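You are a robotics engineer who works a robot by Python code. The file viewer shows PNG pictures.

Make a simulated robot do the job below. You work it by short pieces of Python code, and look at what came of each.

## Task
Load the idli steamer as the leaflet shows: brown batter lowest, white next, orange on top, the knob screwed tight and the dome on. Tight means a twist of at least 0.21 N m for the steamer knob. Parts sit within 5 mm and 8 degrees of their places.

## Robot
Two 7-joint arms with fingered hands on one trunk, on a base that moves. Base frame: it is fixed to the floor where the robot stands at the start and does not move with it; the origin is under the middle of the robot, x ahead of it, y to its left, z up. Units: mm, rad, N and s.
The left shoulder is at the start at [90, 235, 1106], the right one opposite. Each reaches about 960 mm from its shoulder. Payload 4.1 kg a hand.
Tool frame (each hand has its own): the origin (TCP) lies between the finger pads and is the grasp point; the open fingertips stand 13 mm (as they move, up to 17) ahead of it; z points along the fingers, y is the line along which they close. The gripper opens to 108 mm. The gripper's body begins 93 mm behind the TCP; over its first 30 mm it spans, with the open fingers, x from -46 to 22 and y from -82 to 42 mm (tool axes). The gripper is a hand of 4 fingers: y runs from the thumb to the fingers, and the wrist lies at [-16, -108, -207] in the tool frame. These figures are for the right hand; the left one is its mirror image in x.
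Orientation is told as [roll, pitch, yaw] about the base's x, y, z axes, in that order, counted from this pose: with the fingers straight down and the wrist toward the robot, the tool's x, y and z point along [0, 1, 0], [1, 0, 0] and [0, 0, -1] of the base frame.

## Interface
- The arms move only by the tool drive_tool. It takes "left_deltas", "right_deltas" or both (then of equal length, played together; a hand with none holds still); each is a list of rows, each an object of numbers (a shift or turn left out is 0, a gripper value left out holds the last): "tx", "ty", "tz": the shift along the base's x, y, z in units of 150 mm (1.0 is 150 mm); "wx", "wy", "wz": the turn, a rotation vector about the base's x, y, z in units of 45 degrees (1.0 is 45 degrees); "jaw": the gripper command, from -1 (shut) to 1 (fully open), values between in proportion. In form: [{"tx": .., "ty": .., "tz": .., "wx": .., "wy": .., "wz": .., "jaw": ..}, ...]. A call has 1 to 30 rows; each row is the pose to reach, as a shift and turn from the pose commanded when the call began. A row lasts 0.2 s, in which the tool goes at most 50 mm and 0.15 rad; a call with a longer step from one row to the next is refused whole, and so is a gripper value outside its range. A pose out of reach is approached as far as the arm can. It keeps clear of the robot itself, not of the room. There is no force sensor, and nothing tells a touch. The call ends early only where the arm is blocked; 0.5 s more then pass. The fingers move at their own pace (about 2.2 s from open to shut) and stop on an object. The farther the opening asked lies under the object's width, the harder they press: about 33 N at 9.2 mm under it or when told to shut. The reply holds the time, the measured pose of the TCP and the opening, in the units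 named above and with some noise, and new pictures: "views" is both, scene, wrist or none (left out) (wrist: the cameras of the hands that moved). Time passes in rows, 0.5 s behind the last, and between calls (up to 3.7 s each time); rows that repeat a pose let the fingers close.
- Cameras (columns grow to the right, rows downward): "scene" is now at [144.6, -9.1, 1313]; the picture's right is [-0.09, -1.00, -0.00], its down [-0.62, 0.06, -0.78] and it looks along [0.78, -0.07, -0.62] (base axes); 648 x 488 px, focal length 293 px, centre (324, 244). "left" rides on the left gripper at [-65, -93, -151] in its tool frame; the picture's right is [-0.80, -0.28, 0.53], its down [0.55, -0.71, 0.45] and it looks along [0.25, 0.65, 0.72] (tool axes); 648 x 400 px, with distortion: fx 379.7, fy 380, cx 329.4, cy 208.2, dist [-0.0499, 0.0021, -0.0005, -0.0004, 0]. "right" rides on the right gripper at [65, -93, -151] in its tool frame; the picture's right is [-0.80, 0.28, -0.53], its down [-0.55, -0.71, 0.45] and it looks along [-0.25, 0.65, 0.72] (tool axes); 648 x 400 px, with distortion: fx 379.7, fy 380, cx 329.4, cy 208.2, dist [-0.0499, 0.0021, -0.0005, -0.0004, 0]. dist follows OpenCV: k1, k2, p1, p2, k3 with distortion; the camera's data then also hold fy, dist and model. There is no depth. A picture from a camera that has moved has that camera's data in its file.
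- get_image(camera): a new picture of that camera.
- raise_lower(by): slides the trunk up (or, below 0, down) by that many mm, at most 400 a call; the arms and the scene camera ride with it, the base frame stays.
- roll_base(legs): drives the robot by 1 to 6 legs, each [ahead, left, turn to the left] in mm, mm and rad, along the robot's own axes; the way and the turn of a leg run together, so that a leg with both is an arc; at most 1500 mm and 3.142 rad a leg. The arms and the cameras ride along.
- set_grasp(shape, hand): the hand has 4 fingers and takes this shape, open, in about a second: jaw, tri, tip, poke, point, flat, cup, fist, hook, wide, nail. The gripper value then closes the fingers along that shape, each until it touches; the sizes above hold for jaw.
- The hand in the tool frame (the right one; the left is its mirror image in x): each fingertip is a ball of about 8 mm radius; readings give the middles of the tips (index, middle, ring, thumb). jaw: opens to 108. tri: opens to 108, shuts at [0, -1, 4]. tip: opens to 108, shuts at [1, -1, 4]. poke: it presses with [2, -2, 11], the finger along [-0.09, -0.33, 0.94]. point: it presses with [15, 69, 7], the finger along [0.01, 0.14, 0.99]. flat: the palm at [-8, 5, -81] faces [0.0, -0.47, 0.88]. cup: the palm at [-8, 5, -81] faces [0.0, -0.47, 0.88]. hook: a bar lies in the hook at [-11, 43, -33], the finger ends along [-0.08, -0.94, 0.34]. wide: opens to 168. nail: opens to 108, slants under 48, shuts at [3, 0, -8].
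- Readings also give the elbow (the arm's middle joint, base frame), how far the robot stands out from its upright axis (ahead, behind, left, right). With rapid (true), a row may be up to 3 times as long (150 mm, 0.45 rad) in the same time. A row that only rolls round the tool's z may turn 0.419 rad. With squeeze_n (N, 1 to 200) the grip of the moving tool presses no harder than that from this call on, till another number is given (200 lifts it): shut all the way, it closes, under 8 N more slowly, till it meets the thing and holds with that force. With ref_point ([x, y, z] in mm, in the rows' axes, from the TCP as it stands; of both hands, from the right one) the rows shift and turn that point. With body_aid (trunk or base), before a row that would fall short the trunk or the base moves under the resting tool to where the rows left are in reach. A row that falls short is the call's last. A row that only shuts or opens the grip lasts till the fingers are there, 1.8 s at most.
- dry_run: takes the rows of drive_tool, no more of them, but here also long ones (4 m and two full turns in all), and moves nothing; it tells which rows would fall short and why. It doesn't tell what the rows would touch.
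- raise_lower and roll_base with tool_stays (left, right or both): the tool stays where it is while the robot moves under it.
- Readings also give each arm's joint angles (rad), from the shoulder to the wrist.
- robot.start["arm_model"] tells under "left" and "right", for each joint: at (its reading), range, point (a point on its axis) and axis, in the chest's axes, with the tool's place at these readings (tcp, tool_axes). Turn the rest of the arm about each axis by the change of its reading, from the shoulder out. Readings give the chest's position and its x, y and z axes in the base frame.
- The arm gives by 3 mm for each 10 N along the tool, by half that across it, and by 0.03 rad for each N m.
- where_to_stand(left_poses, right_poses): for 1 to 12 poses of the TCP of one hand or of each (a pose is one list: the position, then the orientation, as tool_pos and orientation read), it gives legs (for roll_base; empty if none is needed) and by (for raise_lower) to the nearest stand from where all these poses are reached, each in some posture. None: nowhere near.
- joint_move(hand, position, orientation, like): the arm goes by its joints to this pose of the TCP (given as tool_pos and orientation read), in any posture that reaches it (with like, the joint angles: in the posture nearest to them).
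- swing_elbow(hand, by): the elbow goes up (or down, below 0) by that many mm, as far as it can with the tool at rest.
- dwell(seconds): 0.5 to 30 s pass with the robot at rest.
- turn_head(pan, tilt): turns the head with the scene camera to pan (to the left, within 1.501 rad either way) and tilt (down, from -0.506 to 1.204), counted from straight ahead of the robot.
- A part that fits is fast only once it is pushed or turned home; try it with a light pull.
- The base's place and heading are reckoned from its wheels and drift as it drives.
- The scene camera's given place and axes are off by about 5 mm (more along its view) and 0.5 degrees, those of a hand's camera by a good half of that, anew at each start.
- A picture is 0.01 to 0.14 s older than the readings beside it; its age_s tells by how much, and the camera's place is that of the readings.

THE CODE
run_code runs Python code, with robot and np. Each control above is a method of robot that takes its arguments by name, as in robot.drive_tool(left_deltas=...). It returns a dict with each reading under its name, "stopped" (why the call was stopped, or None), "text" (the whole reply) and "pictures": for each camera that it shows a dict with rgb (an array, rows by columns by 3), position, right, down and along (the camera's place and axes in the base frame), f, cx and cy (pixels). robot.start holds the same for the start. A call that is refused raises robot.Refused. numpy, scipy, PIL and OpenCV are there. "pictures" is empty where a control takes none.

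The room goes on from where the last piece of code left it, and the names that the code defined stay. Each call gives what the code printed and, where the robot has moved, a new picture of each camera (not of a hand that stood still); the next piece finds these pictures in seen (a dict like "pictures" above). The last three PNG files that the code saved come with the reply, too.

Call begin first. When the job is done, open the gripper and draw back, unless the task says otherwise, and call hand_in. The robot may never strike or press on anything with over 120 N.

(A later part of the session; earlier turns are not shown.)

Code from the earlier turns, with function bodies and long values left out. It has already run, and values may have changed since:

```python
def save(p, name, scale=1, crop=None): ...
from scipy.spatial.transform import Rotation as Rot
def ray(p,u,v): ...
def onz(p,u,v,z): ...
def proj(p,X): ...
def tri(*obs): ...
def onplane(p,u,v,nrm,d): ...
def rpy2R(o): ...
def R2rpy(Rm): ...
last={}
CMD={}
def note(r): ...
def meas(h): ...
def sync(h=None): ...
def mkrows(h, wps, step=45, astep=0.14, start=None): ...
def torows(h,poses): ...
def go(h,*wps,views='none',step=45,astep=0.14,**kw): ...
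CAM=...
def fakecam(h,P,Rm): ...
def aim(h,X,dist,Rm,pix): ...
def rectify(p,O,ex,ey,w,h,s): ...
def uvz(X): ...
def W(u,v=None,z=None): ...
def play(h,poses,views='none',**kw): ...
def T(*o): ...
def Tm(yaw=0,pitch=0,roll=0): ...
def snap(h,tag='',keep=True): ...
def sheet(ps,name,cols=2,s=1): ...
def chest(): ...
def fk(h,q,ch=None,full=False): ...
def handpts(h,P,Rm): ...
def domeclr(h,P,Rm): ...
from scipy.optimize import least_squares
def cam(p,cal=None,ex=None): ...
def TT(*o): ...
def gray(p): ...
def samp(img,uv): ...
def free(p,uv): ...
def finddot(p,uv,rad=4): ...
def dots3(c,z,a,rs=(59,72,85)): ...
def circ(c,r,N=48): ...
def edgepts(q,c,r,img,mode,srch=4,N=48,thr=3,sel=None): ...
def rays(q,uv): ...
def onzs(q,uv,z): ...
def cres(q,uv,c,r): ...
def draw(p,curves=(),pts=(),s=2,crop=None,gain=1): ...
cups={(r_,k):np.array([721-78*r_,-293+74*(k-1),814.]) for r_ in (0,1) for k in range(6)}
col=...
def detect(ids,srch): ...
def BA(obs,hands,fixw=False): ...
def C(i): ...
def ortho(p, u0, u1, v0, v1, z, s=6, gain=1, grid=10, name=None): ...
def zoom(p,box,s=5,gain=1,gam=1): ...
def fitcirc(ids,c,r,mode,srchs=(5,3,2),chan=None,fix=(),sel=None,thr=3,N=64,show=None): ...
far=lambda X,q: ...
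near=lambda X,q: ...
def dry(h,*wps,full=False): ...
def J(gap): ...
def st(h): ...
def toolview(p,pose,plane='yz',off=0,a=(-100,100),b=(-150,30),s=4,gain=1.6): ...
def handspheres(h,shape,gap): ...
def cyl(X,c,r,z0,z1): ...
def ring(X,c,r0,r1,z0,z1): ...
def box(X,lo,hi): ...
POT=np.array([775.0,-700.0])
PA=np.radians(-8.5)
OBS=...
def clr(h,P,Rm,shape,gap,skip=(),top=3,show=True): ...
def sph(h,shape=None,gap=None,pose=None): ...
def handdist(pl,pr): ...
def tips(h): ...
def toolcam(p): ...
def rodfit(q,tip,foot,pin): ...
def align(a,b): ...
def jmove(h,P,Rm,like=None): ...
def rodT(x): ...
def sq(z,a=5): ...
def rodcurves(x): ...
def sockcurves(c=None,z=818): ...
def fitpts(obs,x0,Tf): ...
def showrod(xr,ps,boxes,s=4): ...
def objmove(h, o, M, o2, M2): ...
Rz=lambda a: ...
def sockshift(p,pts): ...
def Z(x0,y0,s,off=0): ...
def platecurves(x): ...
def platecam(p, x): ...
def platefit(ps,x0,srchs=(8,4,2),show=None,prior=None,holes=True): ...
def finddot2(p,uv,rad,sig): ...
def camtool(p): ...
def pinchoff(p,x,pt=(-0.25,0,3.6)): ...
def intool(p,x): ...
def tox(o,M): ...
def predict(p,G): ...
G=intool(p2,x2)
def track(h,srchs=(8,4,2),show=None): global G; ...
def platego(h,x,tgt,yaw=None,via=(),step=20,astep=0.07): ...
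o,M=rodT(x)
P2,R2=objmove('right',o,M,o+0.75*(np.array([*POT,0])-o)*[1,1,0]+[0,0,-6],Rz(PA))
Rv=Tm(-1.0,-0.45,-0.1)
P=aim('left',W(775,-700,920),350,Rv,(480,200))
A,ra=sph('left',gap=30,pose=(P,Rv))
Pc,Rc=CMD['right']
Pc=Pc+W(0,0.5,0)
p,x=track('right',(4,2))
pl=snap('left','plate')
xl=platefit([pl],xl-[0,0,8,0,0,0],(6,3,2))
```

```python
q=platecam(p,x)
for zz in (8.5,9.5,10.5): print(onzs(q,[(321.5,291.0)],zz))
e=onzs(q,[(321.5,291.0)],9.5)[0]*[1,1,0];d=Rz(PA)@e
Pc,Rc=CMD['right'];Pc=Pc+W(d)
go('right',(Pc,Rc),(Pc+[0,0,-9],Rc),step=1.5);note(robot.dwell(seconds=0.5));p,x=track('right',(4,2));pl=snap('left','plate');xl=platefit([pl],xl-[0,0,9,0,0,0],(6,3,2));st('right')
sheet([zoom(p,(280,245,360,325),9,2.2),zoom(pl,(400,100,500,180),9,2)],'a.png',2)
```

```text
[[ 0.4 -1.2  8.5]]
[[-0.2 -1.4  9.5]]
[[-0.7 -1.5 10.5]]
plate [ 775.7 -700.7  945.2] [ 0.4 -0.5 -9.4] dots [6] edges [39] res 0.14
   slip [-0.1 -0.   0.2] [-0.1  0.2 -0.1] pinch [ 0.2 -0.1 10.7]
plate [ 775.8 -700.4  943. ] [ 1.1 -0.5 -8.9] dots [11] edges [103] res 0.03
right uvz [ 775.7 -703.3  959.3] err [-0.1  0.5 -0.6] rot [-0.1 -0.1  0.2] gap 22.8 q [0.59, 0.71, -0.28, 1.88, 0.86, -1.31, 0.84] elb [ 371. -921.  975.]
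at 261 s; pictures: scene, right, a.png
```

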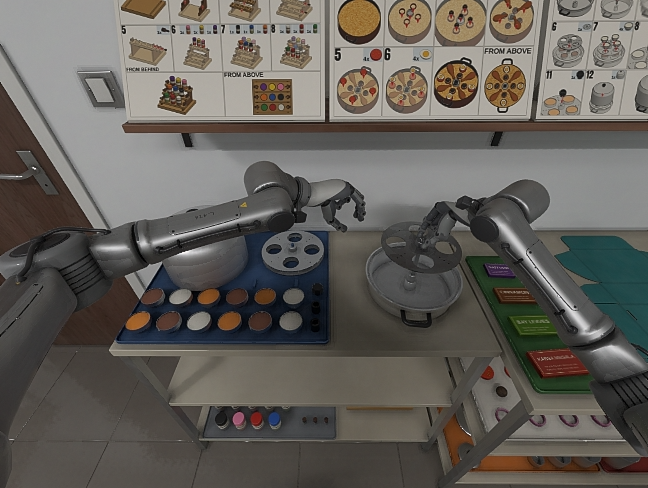

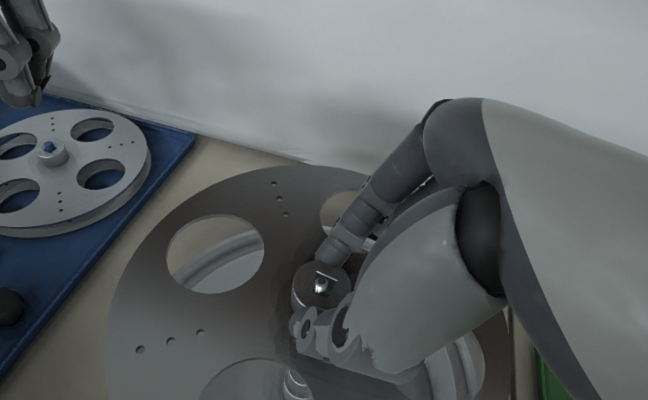

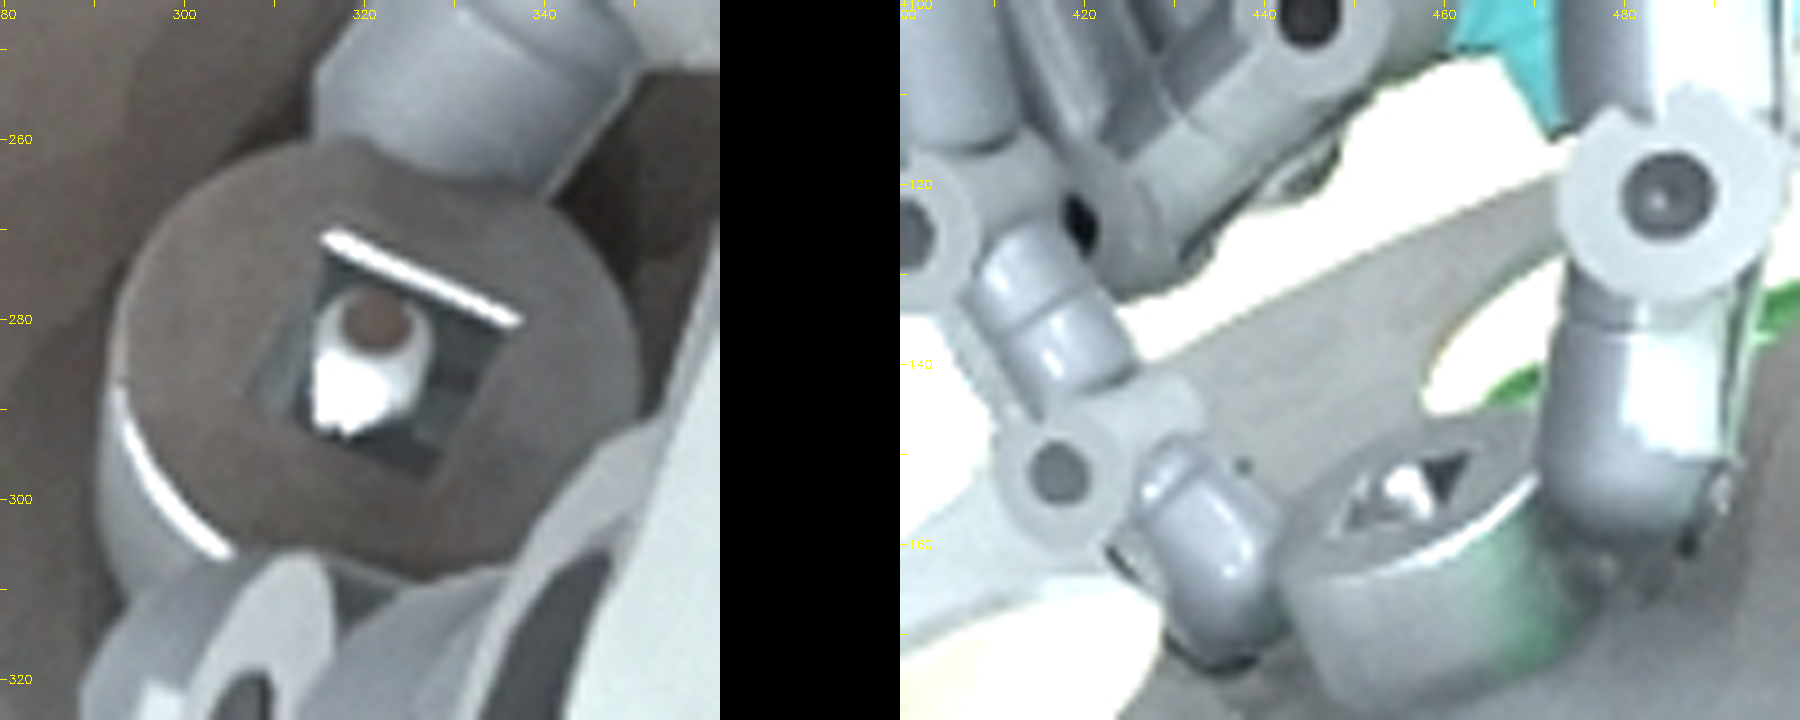

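```python
def slide(h,x,zs,step=4,tol=2.5):
    for z in zs:
        Pc,Rc=CMD[h];go(h,(Pc+[0,0,z-x[2]],Rc),step=step);G0=G;p,x=track(h,(4,2))
        sl=np.degrees(np.linalg.norm(Rot.from_matrix(G[1]@G0[1].T).as_rotvec()))
        print('   err',uvz(meas(h)[0]-CMD[h][0]))
        if abs(x[2]-z)>4 or sl>tol: print('ABORT');break
    return p,x
p,x=slide('right',x,[925,900,875,855])
pl=snap('left','plate');xl=platefit([pl],x,(6,3,2))
sheet([zoom(p,(200,150,450,400),3,1.5),draw(pl,platecurves(xl),[],2.3,(330,70,648,400),gain=1.3)],'a.png',2)
```

```text
plate [ 775.4 -700.5  927.2] [-0.2 -0.  -9.3] dots [6] edges [38] res 0.13
   slip [ 0.5  0.1 -1.5] [ 0.6 -0.6  0.1] pinch [ 0.  -0.   9.1]
   err [ 0.3  1.4 -0.1]
plate [ 775.8 -702.5  900.5] [-0.7  0.4 -9.1] dots [6] edges [34] res 0.15
   slip [ 0.4 -0.  -1. ] [ 0.4 -0.4  0. ] pinch [0.  0.1 8. ]
   err [ 1.   0.9 -1.9]
plate [ 774.9 -701.3  873.4] [ 0.1 -0.  -9.2] dots [6] edges [35] res 0.15
   slip [-0.7  0.   1.5] [-0.4  0.7  0. ] pinch [0.  0.1 9.7]
   err [ 0.2  1.2 -0.4]
plate [ 776.3 -701.1  852.7] [ 1.  -0.4 -9.5] dots [6] edges [38] res 0.15
   slip [-0.6 -0.   1.9] [-0.6  0.9  0. ] pinch [ 0.1 -0.1 11.6]
   err [ 1.2  1.8 -0.9]
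plate [ 776.9 -700.2  852.6] [ 1.1 -0.5 -9. ] dots [11] edges [89] res 0.19
at 268 s; pictures: scene, right, a.png
```

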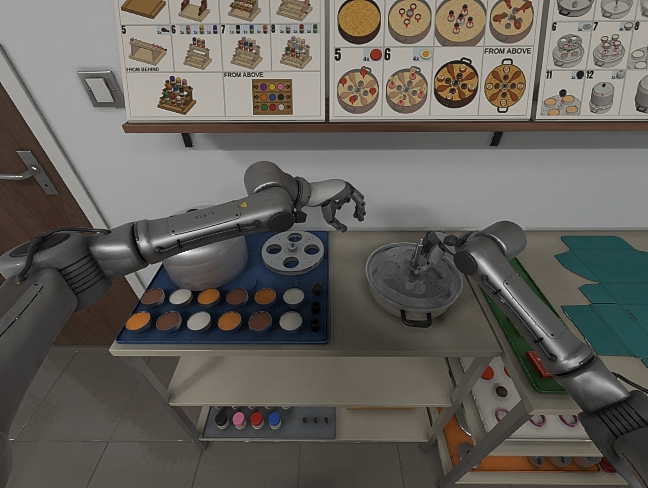

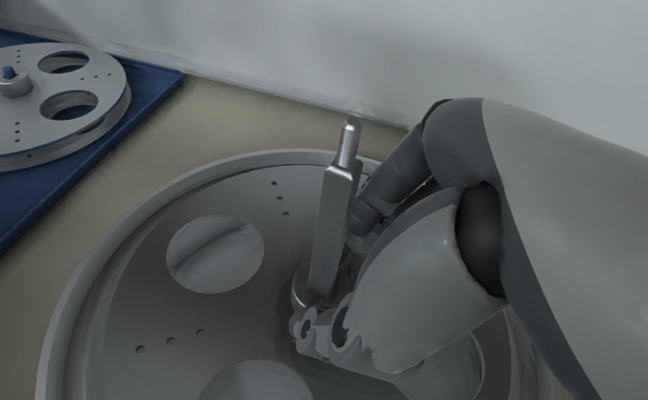

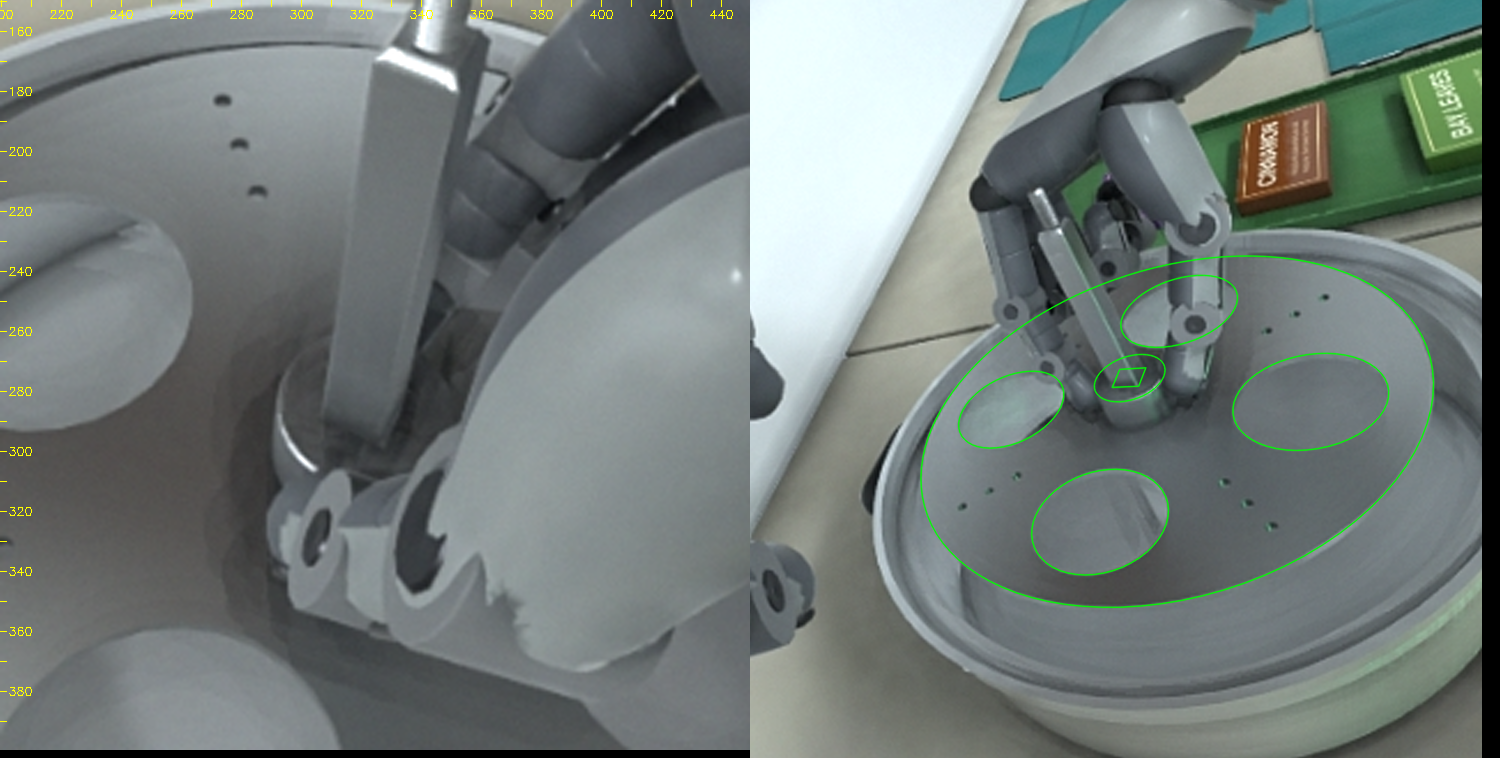

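```python
Pc,Rc=CMD['right']
for dz in (6,9,11):
    go('right',(Pc+[0,0,-dz],Rc),step=2);pl=snap('left','plate');xl=platefit([pl],xl-[0,0,2,0,0,0],(6,3,2));print(uvz(meas('right')[0]-CMD['right'][0]))
```

```text
plate [ 775.4 -700.1  846.6] [ 0.8 -0.7 -9. ] dots [12] edges [88] res 0.17
[-1.   0.6  0.5]
plate [ 775.9 -700.1  843.2] [ 1.  -0.5 -9.1] dots [12] edges [86] res 0.14
[-0.1  1.6 -2.3]
plate [ 775.8 -699.8  842.1] [ 0.3 -0.3 -9.1] dots [11] edges [88] res 0.21
[-0.5  1.4  1.3]
at 270 s; pictures: scene, right
```

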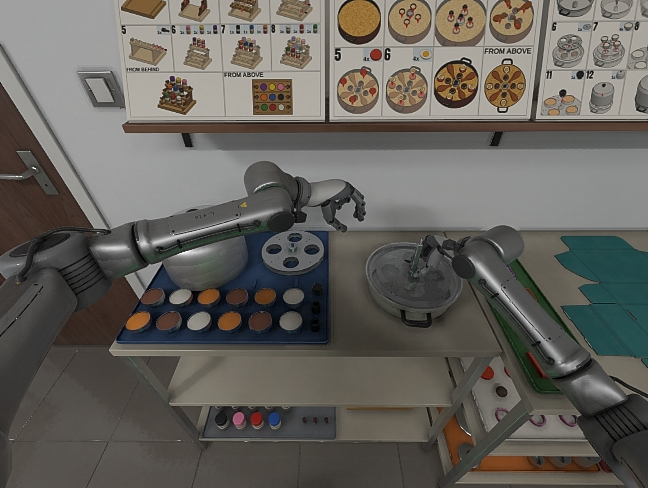

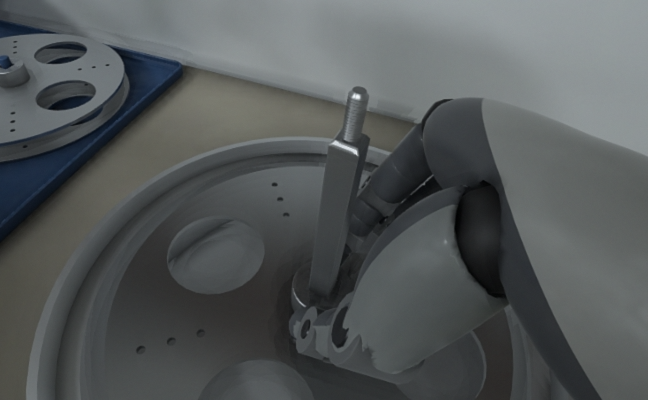

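```python
go('right',(Pc+[0,0,-13],Rc),step=2);pl=snap('left','plate');xl=platefit([pl],xl,(4,2));print(uvz(meas('right')[0]-CMD['right'][0]))
go('right',(Pc+[0,0,-10],Rc),step=2)
go('right',(None,None,J(44)));pl=snap('left','plate');xl=platefit([pl],xl,(4,2))
Pc,Rc=CMD['right']
go('right',(Pc+W(0,-12,25),Rc),(Pc+W(0,-50,70),Rc),step=10)
pl=snap('left','plate');xl=platefit([pl],xl,(4,2))
go('right',(W(720,-800,980),Tm(0,0,0.1)));note(robot.dwell(seconds=0.5))
p=snap('right','plate');x=platefit([p],xl,(6,3,2));sheet([draw(p,platecurves(x)+rodcurves([*POT,789,0,0,PA])+[circ([*POT,844.8],128.7)],[],2,gain=1.3)],'a.png',1)
```

```text
plate [ 775.9 -700.1  842.1] [ 0.5 -0.3 -9. ] dots [12] edges [91] res 0.18
[-0.3  1.2  3. ]
plate [ 775.5 -700.1  843.2] [-0.  -0.3 -9.4] dots [12] edges [88] res 0.19
plate [ 775.7 -700.2  842.9] [-0.1 -0.3 -9.4] dots [12] edges [95] res 0.16
plate [ 774.5 -700.9  843.7] [-0.1  0.1 -9.4] dots [12] edges [87] res 0.13
at 276 s; pictures: scene, right, a.png
```

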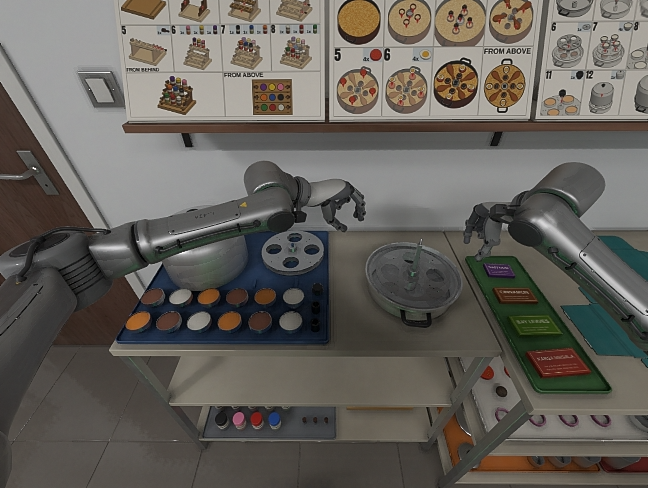

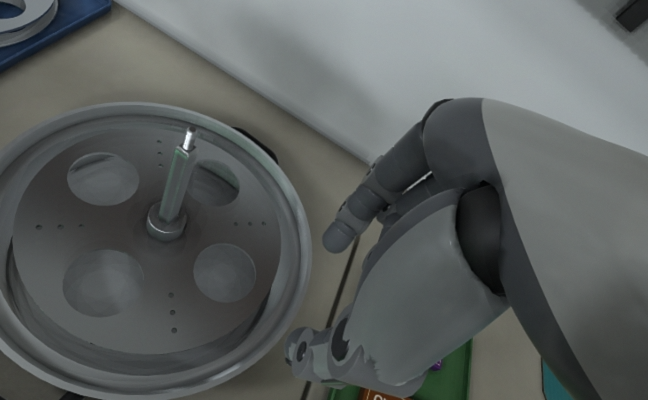

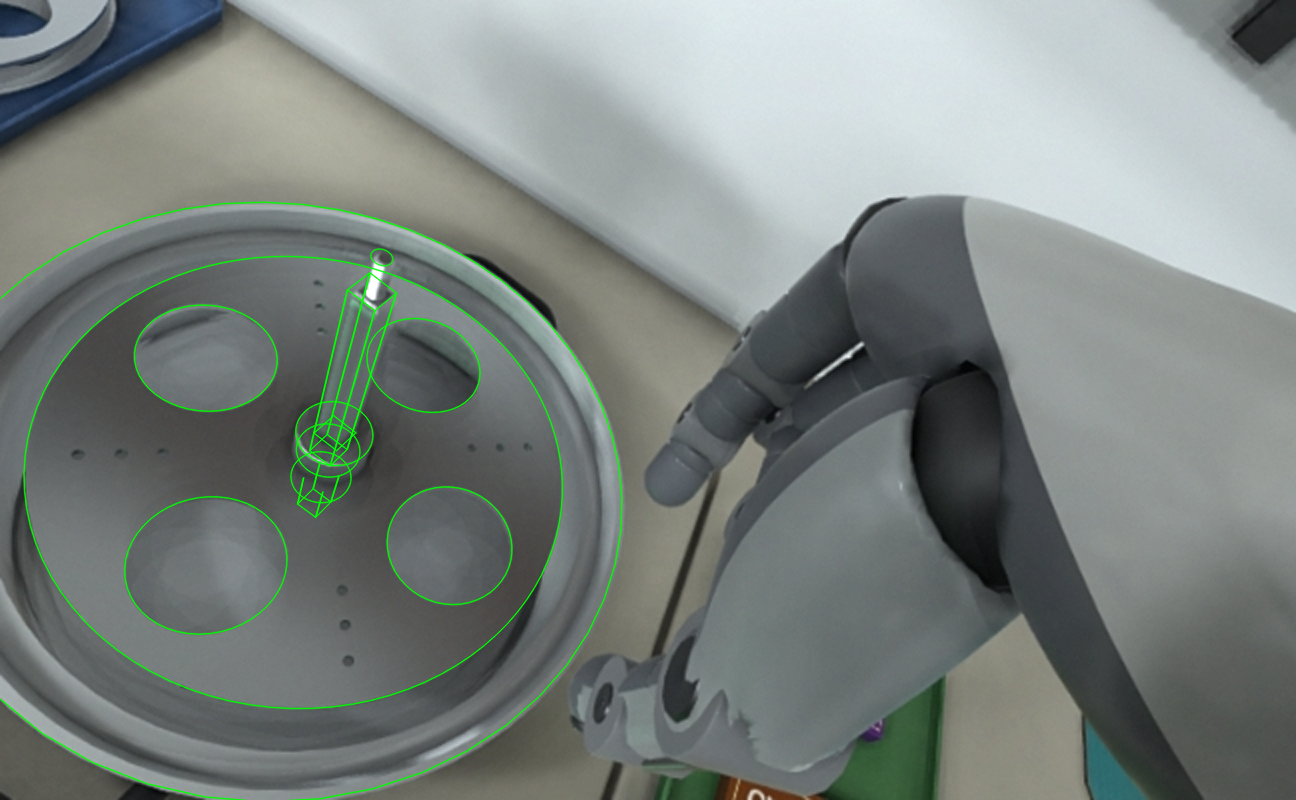

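```python
PLZ=[843.7];PY=np.radians(-9.3)
OBS['plates']=lambda X:cyl(X,(920,-356.6),99,785,806.5);OBS['phub']=lambda X:cyl(X,(920,-356.6),14,785,826)
OBS['p1']=lambda X:np.minimum(cyl(X,POT,99,840,843.7),cyl(X,POT,14,840,858.7))
Rv=Tm(-0.2,-0.55,-0.1);P=aim('left',W(643,-374,805),300,Rv,(490,200));print(uvz(P),uvz(P+Rv@CAM['left'][0]));clr('left',P,Rv,'tri',30)
if dry('left',(W(660,-380,1000),Tm(-0.5,-0.4)),(P+[0,0,60],Rv),(P,Rv)):
    go('left',(W(660,-380,1000),Tm(-0.5,-0.4)),(P+[0,0,60],Rv),(P,Rv));note(robot.dwell(seconds=0.5));st('left')
    pl=snap('left','cupside')
    def cupcurves(c,prof): return [circ([c[0],c[1],c[2]-d],r_) for d,r_ in prof]
    sheet([zoom(pl,(400,60,648,300),4,1.8),draw(pl,cupcurves(cups[(1,0)],[(0,28),(10,28),(29,18)]),[],4,(400,60,648,300),1.8)],'a.png')
```

```text
[ 564.5 -251.7  857.5] [ 398.  -268.7  942.5]
[('floor', 49.3), ('cup12', 52.3), ('cup11', 57.3)]
every row is in reach
left uvz [ 565.3 -250.2  854.8] err [ 0.7  1.4 -2.7] rot [ 0.2  0.2 -0.1] gap 29.0 q [-0.04, 0.94, -0.76, 2.33, -0.45, -0.79, 1.28] elb [159.  79. 949.]
at 280 s; pictures: scene, left, a.png
```

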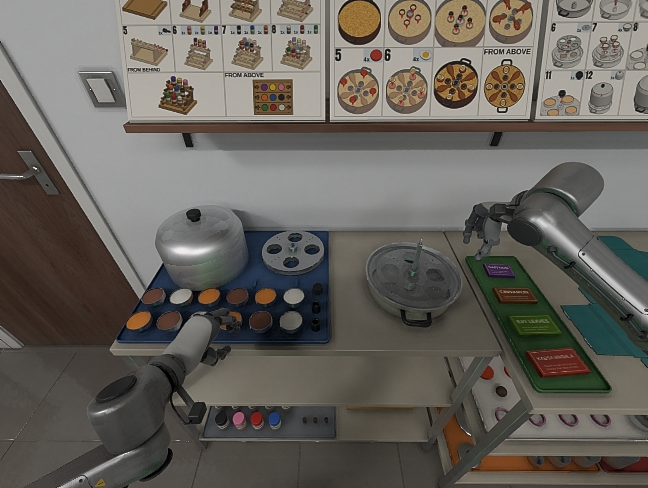

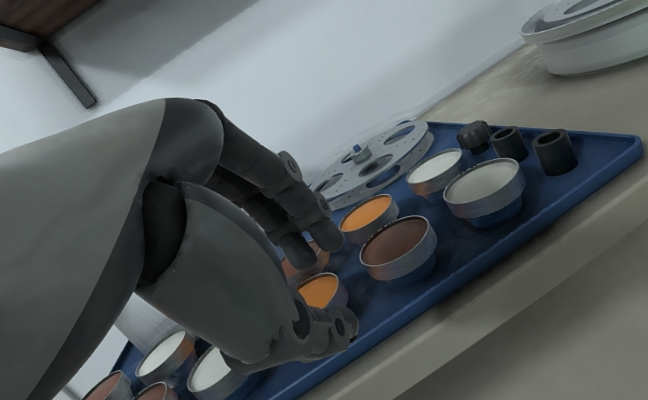

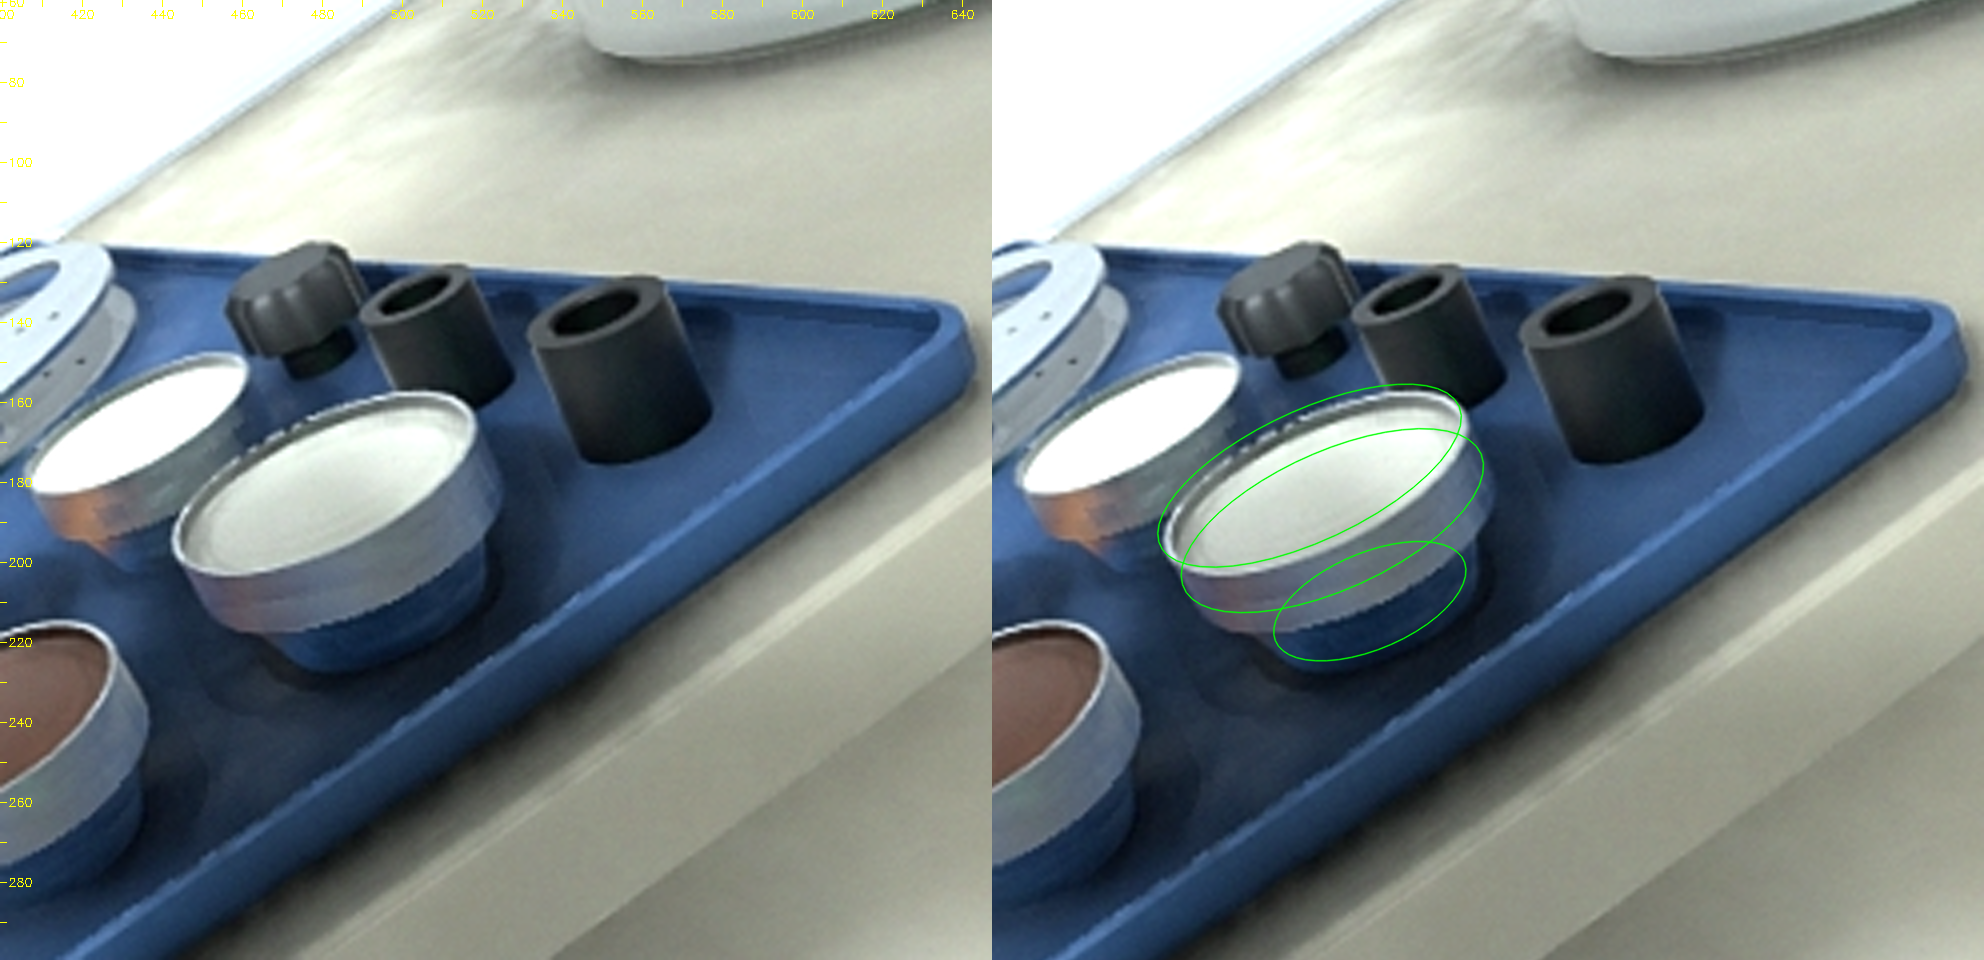

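```python
for r_ in (0,1):
    for k in range(6):
        c=cups[(r_,k)].copy();OBS['cup%d%d'%(r_,k)]=(lambda c:lambda X:np.minimum(cyl(X,c,28,802.5,814.7),cyl(X,c,24,785,803)))(c)
HOLE={nm:np.r_[POT+61*np.array([np.cos(PY+k*np.pi/2),np.sin(PY+k*np.pi/2)])] for k,nm in enumerate('FLNR')}
CUPPT=np.array([-0.5,0,3.7])   # pinch centre in the right tool frame
def cupP(h,c,Rm,depth=4.8): return W(c[0],c[1],c[2]-depth)-Rm@(CUPPT*([1,1,1] if h=='right' else [-1,1,1]))
def Tc(y): return Tm(y,-0.02,0)
def pathclr(h,wps,shape,gap,skip=(),held=None,start=None):
    poses=mkrows(h,wps,step=10,astep=0.08,start=start);best={}
    S=handspheres(h,shape,gap)
    if held is not None: S=np.vstack([S,held])
    X=np.concatenate([uvz(P+S[:,:3]@Rm.T) for P,Rm,_ in poses]);rr=np.tile(S[:,3],len(poses))
    d={k:float((f(X)-rr).min()) for k,f in OBS.items() if k not in skip}
    return [(k,round(v,1)) for k,v in sorted(d.items(),key=lambda t:t[1])[:3]]
CUPS=np.array([[22*np.cos(a),22*np.sin(a),5,6.5] for a in np.arange(12)*np.pi/6]+[[14*np.cos(a),14*np.sin(a),23,6] for a in np.arange(8)*np.pi/4])
def scanpick(h,key,ys):
    for y in ys:
        Rm=Tc(np.radians(y));P=cupP(h,cups[key],Rm);print(y,clr(h,P,Rm,'tri',66,skip=('cup%d%d'%key,'floor'),show=False,top=1),end=' ')
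    print()
def scanplace(h,hole,lvl,ys):
    for y in ys:
        Rm=Tc(np.radians(y));P=cupP(h,[*HOLE[hole],PLZ[lvl]+13.5],Rm);o=pathclr(h,[(P,Rm)],'tri',64,skip=('p1','p2','p3'),start=(P+[0,0,100],Rm))[0];print(y,o,end=' ')
    print()
for h,hole in (('left','L'),('left','N'),('right','R'),('right','F'),('right','N')):
    print(h,hole);scanplace(h,hole,0,range(-110,100,15))
for h,key in (('left',(0,5)),('left',(1,4)),('right',(1,1)),('right',(0,2))):
    print(h,key);scanpick(h,key,range(-75,80,15))
```

```text
left L
-110 ('rod', -14.0) -95 ('rod', -3.3) -80 ('rod', -3.8) -65 ('pot', 4.2) -50 ('pot', 7.5) -35 ('pot', 12.5) -20 ('pot', 19.0) -5 ('pot', 18.0) 10 ('pot', 11.8) 25 ('pot', 7.1) 40 ('pot', 4.0) 55 ('pot', 2.5) 70 ('rod', -1.1) 85 ('rod', -5.8) 
left N
-110 ('rod', 10.0) -95 ('rod', 8.2) -80 ('rod', 4.3) -65 ('rod', 0.2) -50 ('rod', 3.3) -35 ('rod', 0.7) -20 ('rod', -14.0) -5 ('rod', -3.3) 10 ('rod', -3.8) 25 ('pot', 4.2) 40 ('pot', 7.5) 55 ('pot', 12.5) 70 ('pot', 19.0) 85 ('pot', 18.0) 
right R
-110 ('rod', -3.8) -95 ('rod', -4.5) -80 ('pot', 2.2) -65 ('pot', 3.2) -50 ('pot', 5.6) -35 ('pot', 9.6) -20 ('pot', 15.1) -5 ('pot', 22.2) 10 ('pot', 15.1) 25 ('pot', 9.5) 40 ('pot', 5.4) 55 ('rod', 0.5) 70 ('rod', -5.8) 85 ('rod', -11.1) 
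right F
-110 ('shelf', -10.9) -95 ('shelf', -7.3) -80 ('rod', 8.3) -65 ('rod', 3.8) -50 ('rod', -1.4) -35 ('rod', -0.6) -20 ('rod', -3.8) -5 ('rod', -4.5) 10 ('pot', 2.2) 25 ('pot', 3.2) 40 ('pot', 5.6) 55 ('pot', 9.6) 70 ('shelf', 1.4) 85 ('shelf', -10.3) 
right N
-110 ('pot', 15.1) -95 ('pot', 22.2) -80 ('pot', 15.1) -65 ('pot', 9.5) -50 ('pot', 5.4) -35 ('rod', 0.5) -20 ('rod', -5.8) -5 ('rod', -11.1) 10 ('rod', -5.4) 25 ('rod', 6.4) 40 ('rod', 0.6) 55 ('rod', 1.7) 70 ('rod', 7.3) 85 ('rod', 10.6) 
left (0, 5)
-75 [('cup04', -4.451382004547918)] -60 [('cup04', 0.14405067145444939)] -45 [('dome', 1.2930629995738343)] -30 [('dome', 2.6500419106052107)] -15 [('cup15', 3.754203892831006)] 0 [('cup15', -1.0529305626939696)] 15 [('cup15', 0.1375469313272557)] 30 [('cup15', 6.806800703637139)] 45 [('cup15', 16.63913829407948)] 60 [('cup04', 11.23016960431186)] 75 [('dome', 0.12050716448829846)] 
left (1, 4)
-75 [('cup13', -4.515890881844123)] -60 [('cup13', 0.040628648649210675)] -45 [('cup13', 9.263649027310954)] -30 [('cup04', 0.4491234318724864)] -15 [('cup04', -3.7891219228028845)] 0 [('cup04', -2.125880882490339)] 15 [('cup04', -2.1864743723719986)] 30 [('cup04', 2.2484327294884423)] 45 [('cup15', 8.570284523710999)] 60 [('cup15', -1.247584450440569)] 75 [('cup15', -5.451953938704523)] 
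right (1, 1)
-75 [('cup10', -5.519554842774921)] -60 [('cup10', -0.6298250754969157)] -45 [('cup10', 9.588042514573281)] -30 [('cup01', 1.6159414878674863)] -15 [('cup01', -2.3688271179320397)] 0 [('cup01', -2.563856901982347)] 15 [('cup01', -3.757935159408648)] 30 [('cup01', 0.9871082065760923)] 45 [('cup12', 8.478795399738292)] 60 [('cup12', -0.4881201793616974)] 75 [('cup12', -4.558345029764398)] 
right (0, 2)
-75 [('cup01', -5.742523221837487)] -60 [('cup01', -0.8636737940709107)] -45 [('cup01', 9.32151019993271)] -30 [('cup12', 6.087831662006559)] -15 [('cup12', -0.11997547836037725)] 0 [('cup12', -0.6871918824251457)] 15 [('cup12', 4.6344125425947755)] 30 [('cup12', 13.764142657256384)] 45 [('cup03', 8.573263221772116)] 60 [('cup03', -0.3574492377477716)] 75 [('cup03', -4.382673281689962)]
at 280 s; pictures: none, as the robot has not moved
```

```python
def est(h,keep=False):
    p=snap(h,'est',keep=keep);Pt,Rt=camtool(p);return 0.5*(W(Pt)+meas(h)[0]),p
def settle(h,P,Rm,tol=1.0,step=10,gain=0.8):
    go(h,(P,Rm),step=step);Pe,p=est(h);e=P-Pe
    if np.linalg.norm(e)>tol and np.linalg.norm(e)<8:
        go(h,(CMD[h][0]+gain*e,Rm));Pe,p=est(h)
    return CMD[h][0]-P,p
def cupfit(ps,c,colr,srchs=(5,3,2),fix=(2,3)):
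    if colr=='w': return fitcirc(ps,c,27.4,'ridge',srchs,chan=2,fix=fix,thr=4,N=48)
    return fitcirc(ps,c,27.4,'ridge',srchs,chan=2,fix=fix,thr=6,N=48)
PARK={'left':(W(620,-20,1060),Tm(-0.3,-0.1,-0.2)),'right':(W(640,-930,1060),Tm(0.3,-0.1,0.2))}
def safego(h,wps,shape,gap,held=None,skip=(),minc=3,**kw):
    o=pathclr(h,wps,shape,gap,skip,held);print('path clr',o)
    assert o[0][1]>=minc,'path too close'
    assert dry(h,*wps),'out of reach'
    return go(h,*wps,**kw)
safego('left',[(CMD['left'][0]+[0,0,100],None),PARK['left']],'tri',30);st('left')
note(robot.set_grasp(shape='tri',hand='right'))
def approach(h,key,ydeg,via=(),gap=67):
    Rm=Tc(np.radians(ydeg));P=cupP(h,cups[key],Rm)
    go(h,(None,None,J(gap)))
    safego(h,list(via)+[(P+[0,0,110],Rm),(P+[0,0,35],Rm)],'tri',gap)
    off,p=settle(h,P+[0,0,35],Rm);c=cupfit([p],cups[key],col[key]);d=c[:3]-cups[key];Pt,_=camtool(p)
    rel=W(c[:3]-[0,0,4.8])-(W(Pt)+Rm@(CUPPT*([1,1,1] if h=='right' else [-1,1,1])));print('cup from pinch',uvz(rel),'cmd offset',uvz(off))
    return P,Rm,off,p,c,uvz(rel)
P,Rm,off,p,c,rel=approach('right',(1,1),45,via=[(W(660,-720,1030),Tm(0.3))]);st('right');print(last['right_fingertips'])
sheet([draw(p,[circ(c[:3],27.4)],[proj(cam(p),tips('right'))],2,gain=1.3)],'a.png',1)
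```

```text
path clr [('floor', 59.3), ('cup12', 61.1), ('cup11', 65.7)]
every row is in reach
left uvz [ 621.9  -19.2 1058.8] err [ 1.9  0.8 -1.2] rot [ 0.2  0.  -0.2] gap 29.0 q [1.88, 1.91, -2.0, 2.14, 1.79, -0.55, 0.24] elb [ 187.  139. 1333.]
path clr [('cup11', 25.0), ('cup12', 26.7), ('cup01', 28.7)]
every row is in reach
[ 643.  -297.   814.7   27.4] n [24] med res 0.01
cup from pinch [  0.3   0.6 -35.9] cmd offset [ 1.7 -1.8  0.9]
right uvz [ 642.7 -298.3  847.4] err [-2.1  1.  -2.1] rot [-0.1 -0.1  0.3] gap 66.6 q [0.88, 0.2, -1.09, 1.75, 0.48, -1.3, 0.69] elb [ 460. -700.  964.]
[[9.6, 41.3, 5.3], [-9.0, 41.0, 4.7], [-26.7, -7.7, -60.6], [-4.3, -41.1, 2.8]]
at 292 s; pictures: scene, right, left, a.png
```

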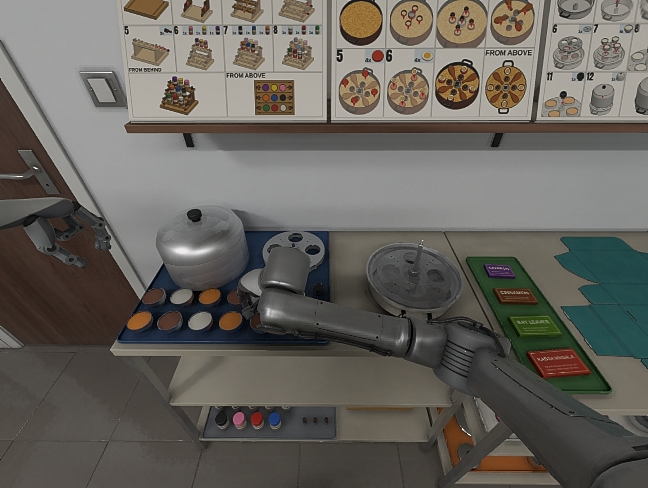

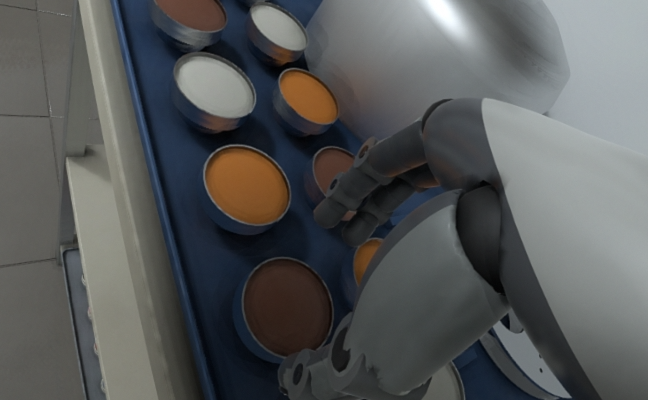

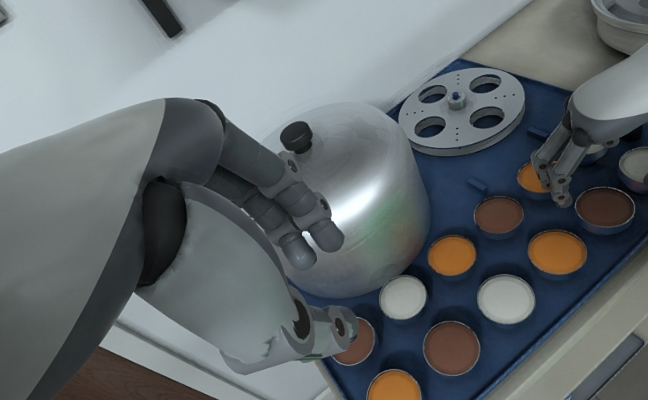

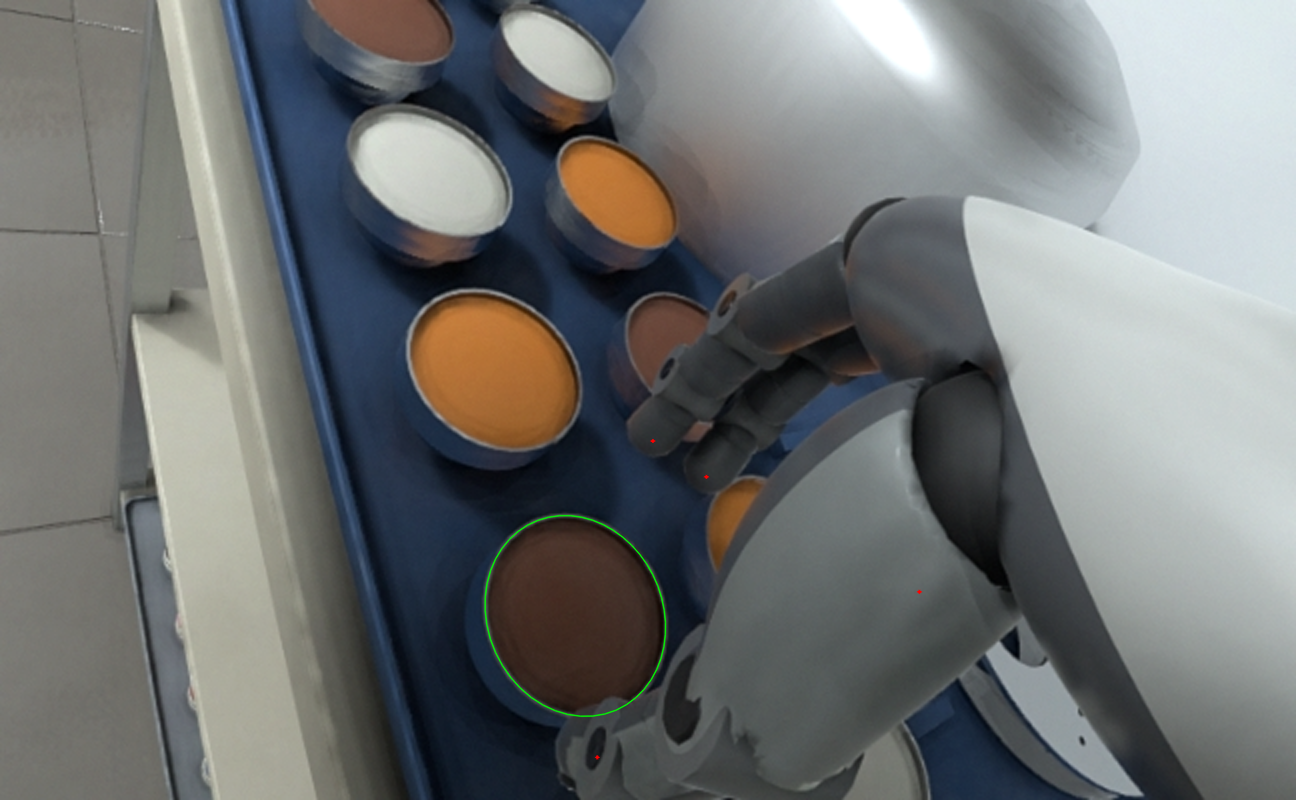

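```python
def rimfit(p,x0,srchs=(6,3,2),r=27.4,mode='ridge',thr=5,chan=2,prior=(10,10,3,.15,.15)):
    x=np.array(x0,float)[:5].copy();img=p['rgb'][...,chan].astype(np.float32) if chan is not None else gray(p)
    for s_ in srchs:
        e=edgepts(platecam(p,[*x,0]),np.zeros(3),r,img,mode,s_,72,thr)
        if len(e)<8: print('few pts');return x,e
        f=lambda y:np.r_[cres(platecam(p,[*y,0]),e,np.zeros(3),r),0.1*(y-np.array(x0)[:5])/np.array(prior)]
        s=least_squares(f,x,loss='cauchy',f_scale=0.2,x_scale=[1,1,1,.02,.02]);x=s.x
    print('rim',x[:3],'tilt',np.degrees(x[3:]),'n',len(e),'res %.2f'%np.median(abs(s.fun)));return x,e
def rimcurve(x,r=27.4):
    o,M=rodT([*x[:5],0]);return o+circ([0,0,0],r)@M.T
def heldrim(h):
    p=snap(h,'cup');Pt,Rt=camtool(p);pin=Pt+Rt@(CUPPT*([1,1,1] if h=='right' else [-1,1,1]));x,e=rimfit(p,[*(pin+[0,0,4.8]),0,0]);print('   rim from pinch',x[:3]-pin,'gap',last[h+'_finger_gap']);return p,x,e,x[:3]-pin
def grab(h,key,rel,ask=49):
    Pc,Rc=CMD[h];Pg=Pc+W(rel)
    go(h,(Pg+[0,0,14],Rc),(Pg,Rc),step=8);p0=snap(h,'cup')
    go(h,(None,None,J(ask)));print('gap',last[h+'_finger_gap'],last[h+'_fingertips'])
    assert 48<last[h+'_finger_gap']<59
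    go(h,(Pg+[0,0,8],Rc),step=3);go(h,(Pg+[0,0,55],Rc),step=12)
    del OBS['cup%d%d'%key]
    return (p0,)+heldrim(h)
p0,p,xc,e,dr=grab('right',(1,1),rel)
sheet([zoom(p0,(200,150,450,400),3,1.5),draw(p,[rimcurve(xc)],[e],3,(200,150,450,400),gain=1.5)],'a.png',2)
```

```text
gap 49.1 [[10.3, 32.6, 3.9], [-9.6, 31.6, 4.3], [-27.9, -8.0, -63.8], [-3.0, -33.0, 2.3]]
rim [ 642.9 -296.7  867.5] tilt [0.1 0.6] n 19 res 0.01
   rim from pinch [-1.7  2.3  4.9] gap 49.4
at 298 s; pictures: scene, right, a.png
```

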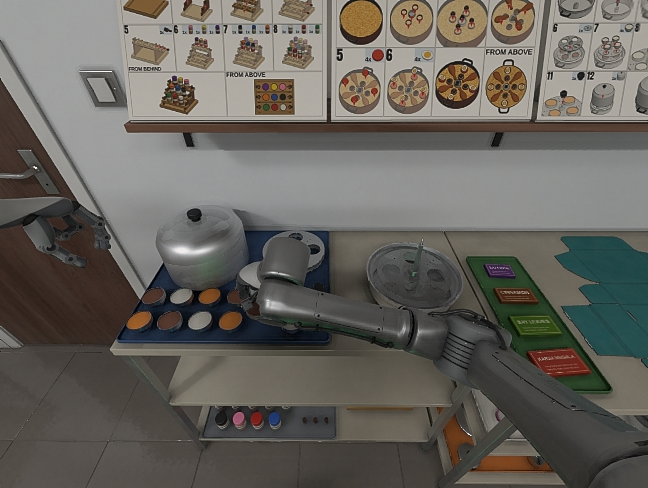

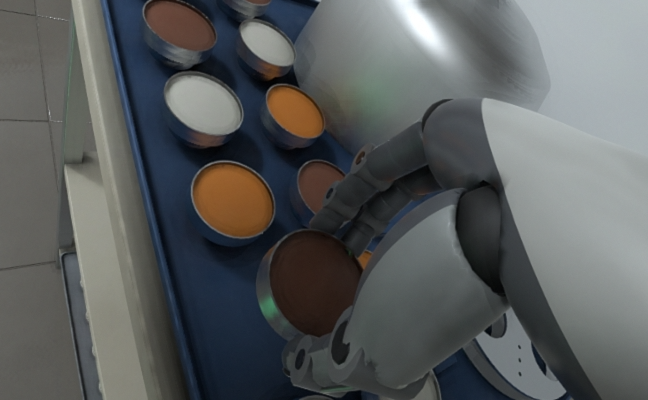

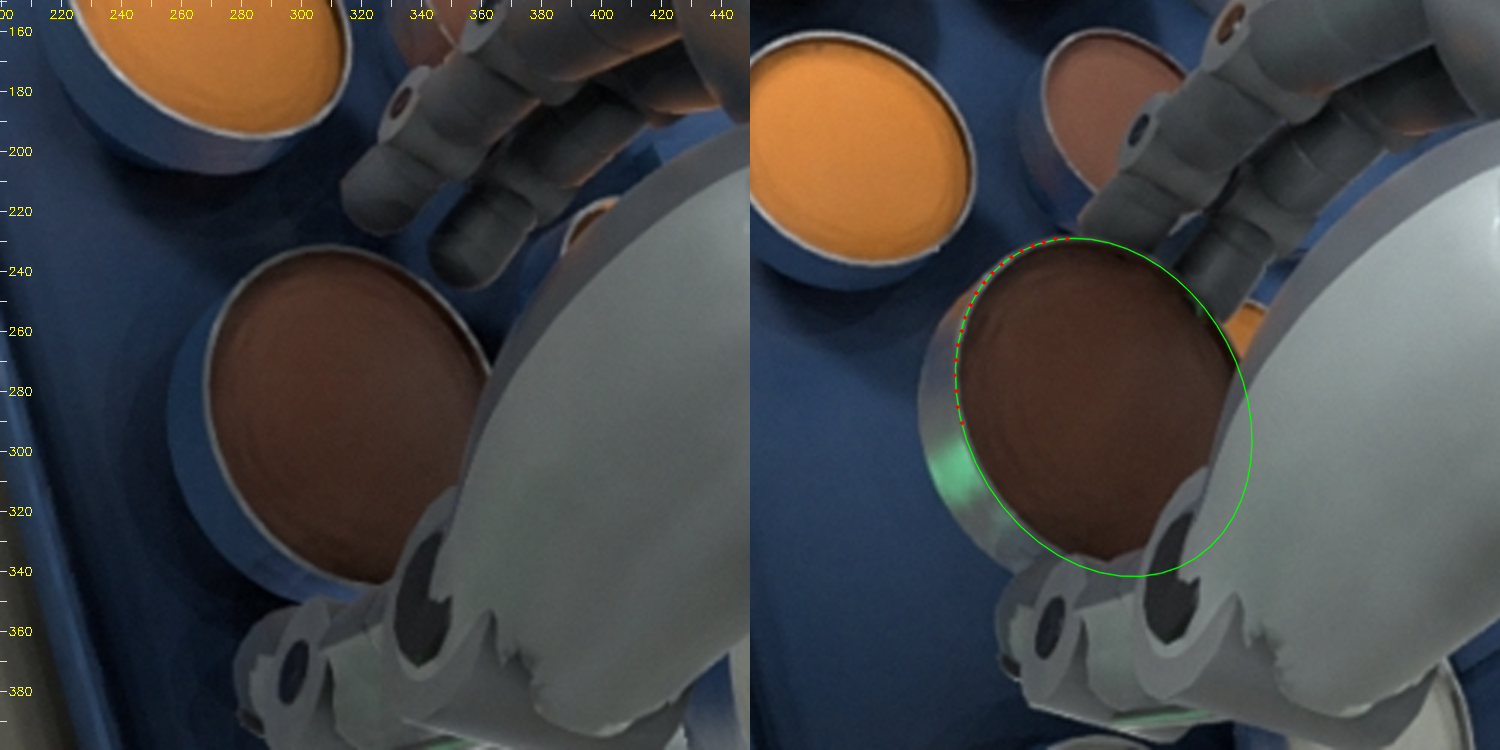

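```python
def held(h): return CUPS+[0,0,0,0]
def carry(h,hole,lvl,ydeg,dr,via=(),zt=1003):
    Rc=CMD[h][1];drt=Rc.T@W(dr)   # rim offset in the tool frame
    Rm=Tc(np.radians(ydeg));tgt=np.array([*HOLE[hole],PLZ[lvl]+12]);P=cupP(h,tgt,Rm,0)-Rm@drt
    Pc=CMD[h][0];up=lambda Q,z:np.array([Q[0],Q[1],z])
    wps=[(up(Pc,max(Pc[2],930)),Rc)]+list(via)+[(up(P,zt),Rm),(P+[0,0,26],Rm)]
    safego(h,wps,'tri',52,held=CUPS,skip=('p%d'%(lvl+1),),step=30,astep=0.1)
    off,p=settle(h,P+[0,0,26],Rm);return P+off,Rm
Pf,Rm=carry('right','F',0,45,dr,via=[(W(700,-500,1003),Tc(np.radians(45)))]);st('right')
p,xc,e,dr=heldrim('right')
x=np.array([*POT,PLZ[0],0,0,PY])
sheet([draw(p,[rimcurve(xc)]+platecurves(x),[e],2,gain=1.5)],'a.png',1)
```

```text
path clr [('shelf', 18.5), ('rod', 27.1), ('pot', 27.8)]
every row is in reach
right uvz [ 836.4 -711.   879.6] err [ 0.2  1.6 -0.9] rot [-0.1 -0.1  0.1] gap 49.8 q [0.85, 0.74, -0.59, 1.42, 1.2, -1.14, -0.25] elb [ 439. -899. 1039.]
few pts
   rim from pinch [0.  0.  4.8] gap 49.8
at 304 s; pictures: scene, right, a.png
```

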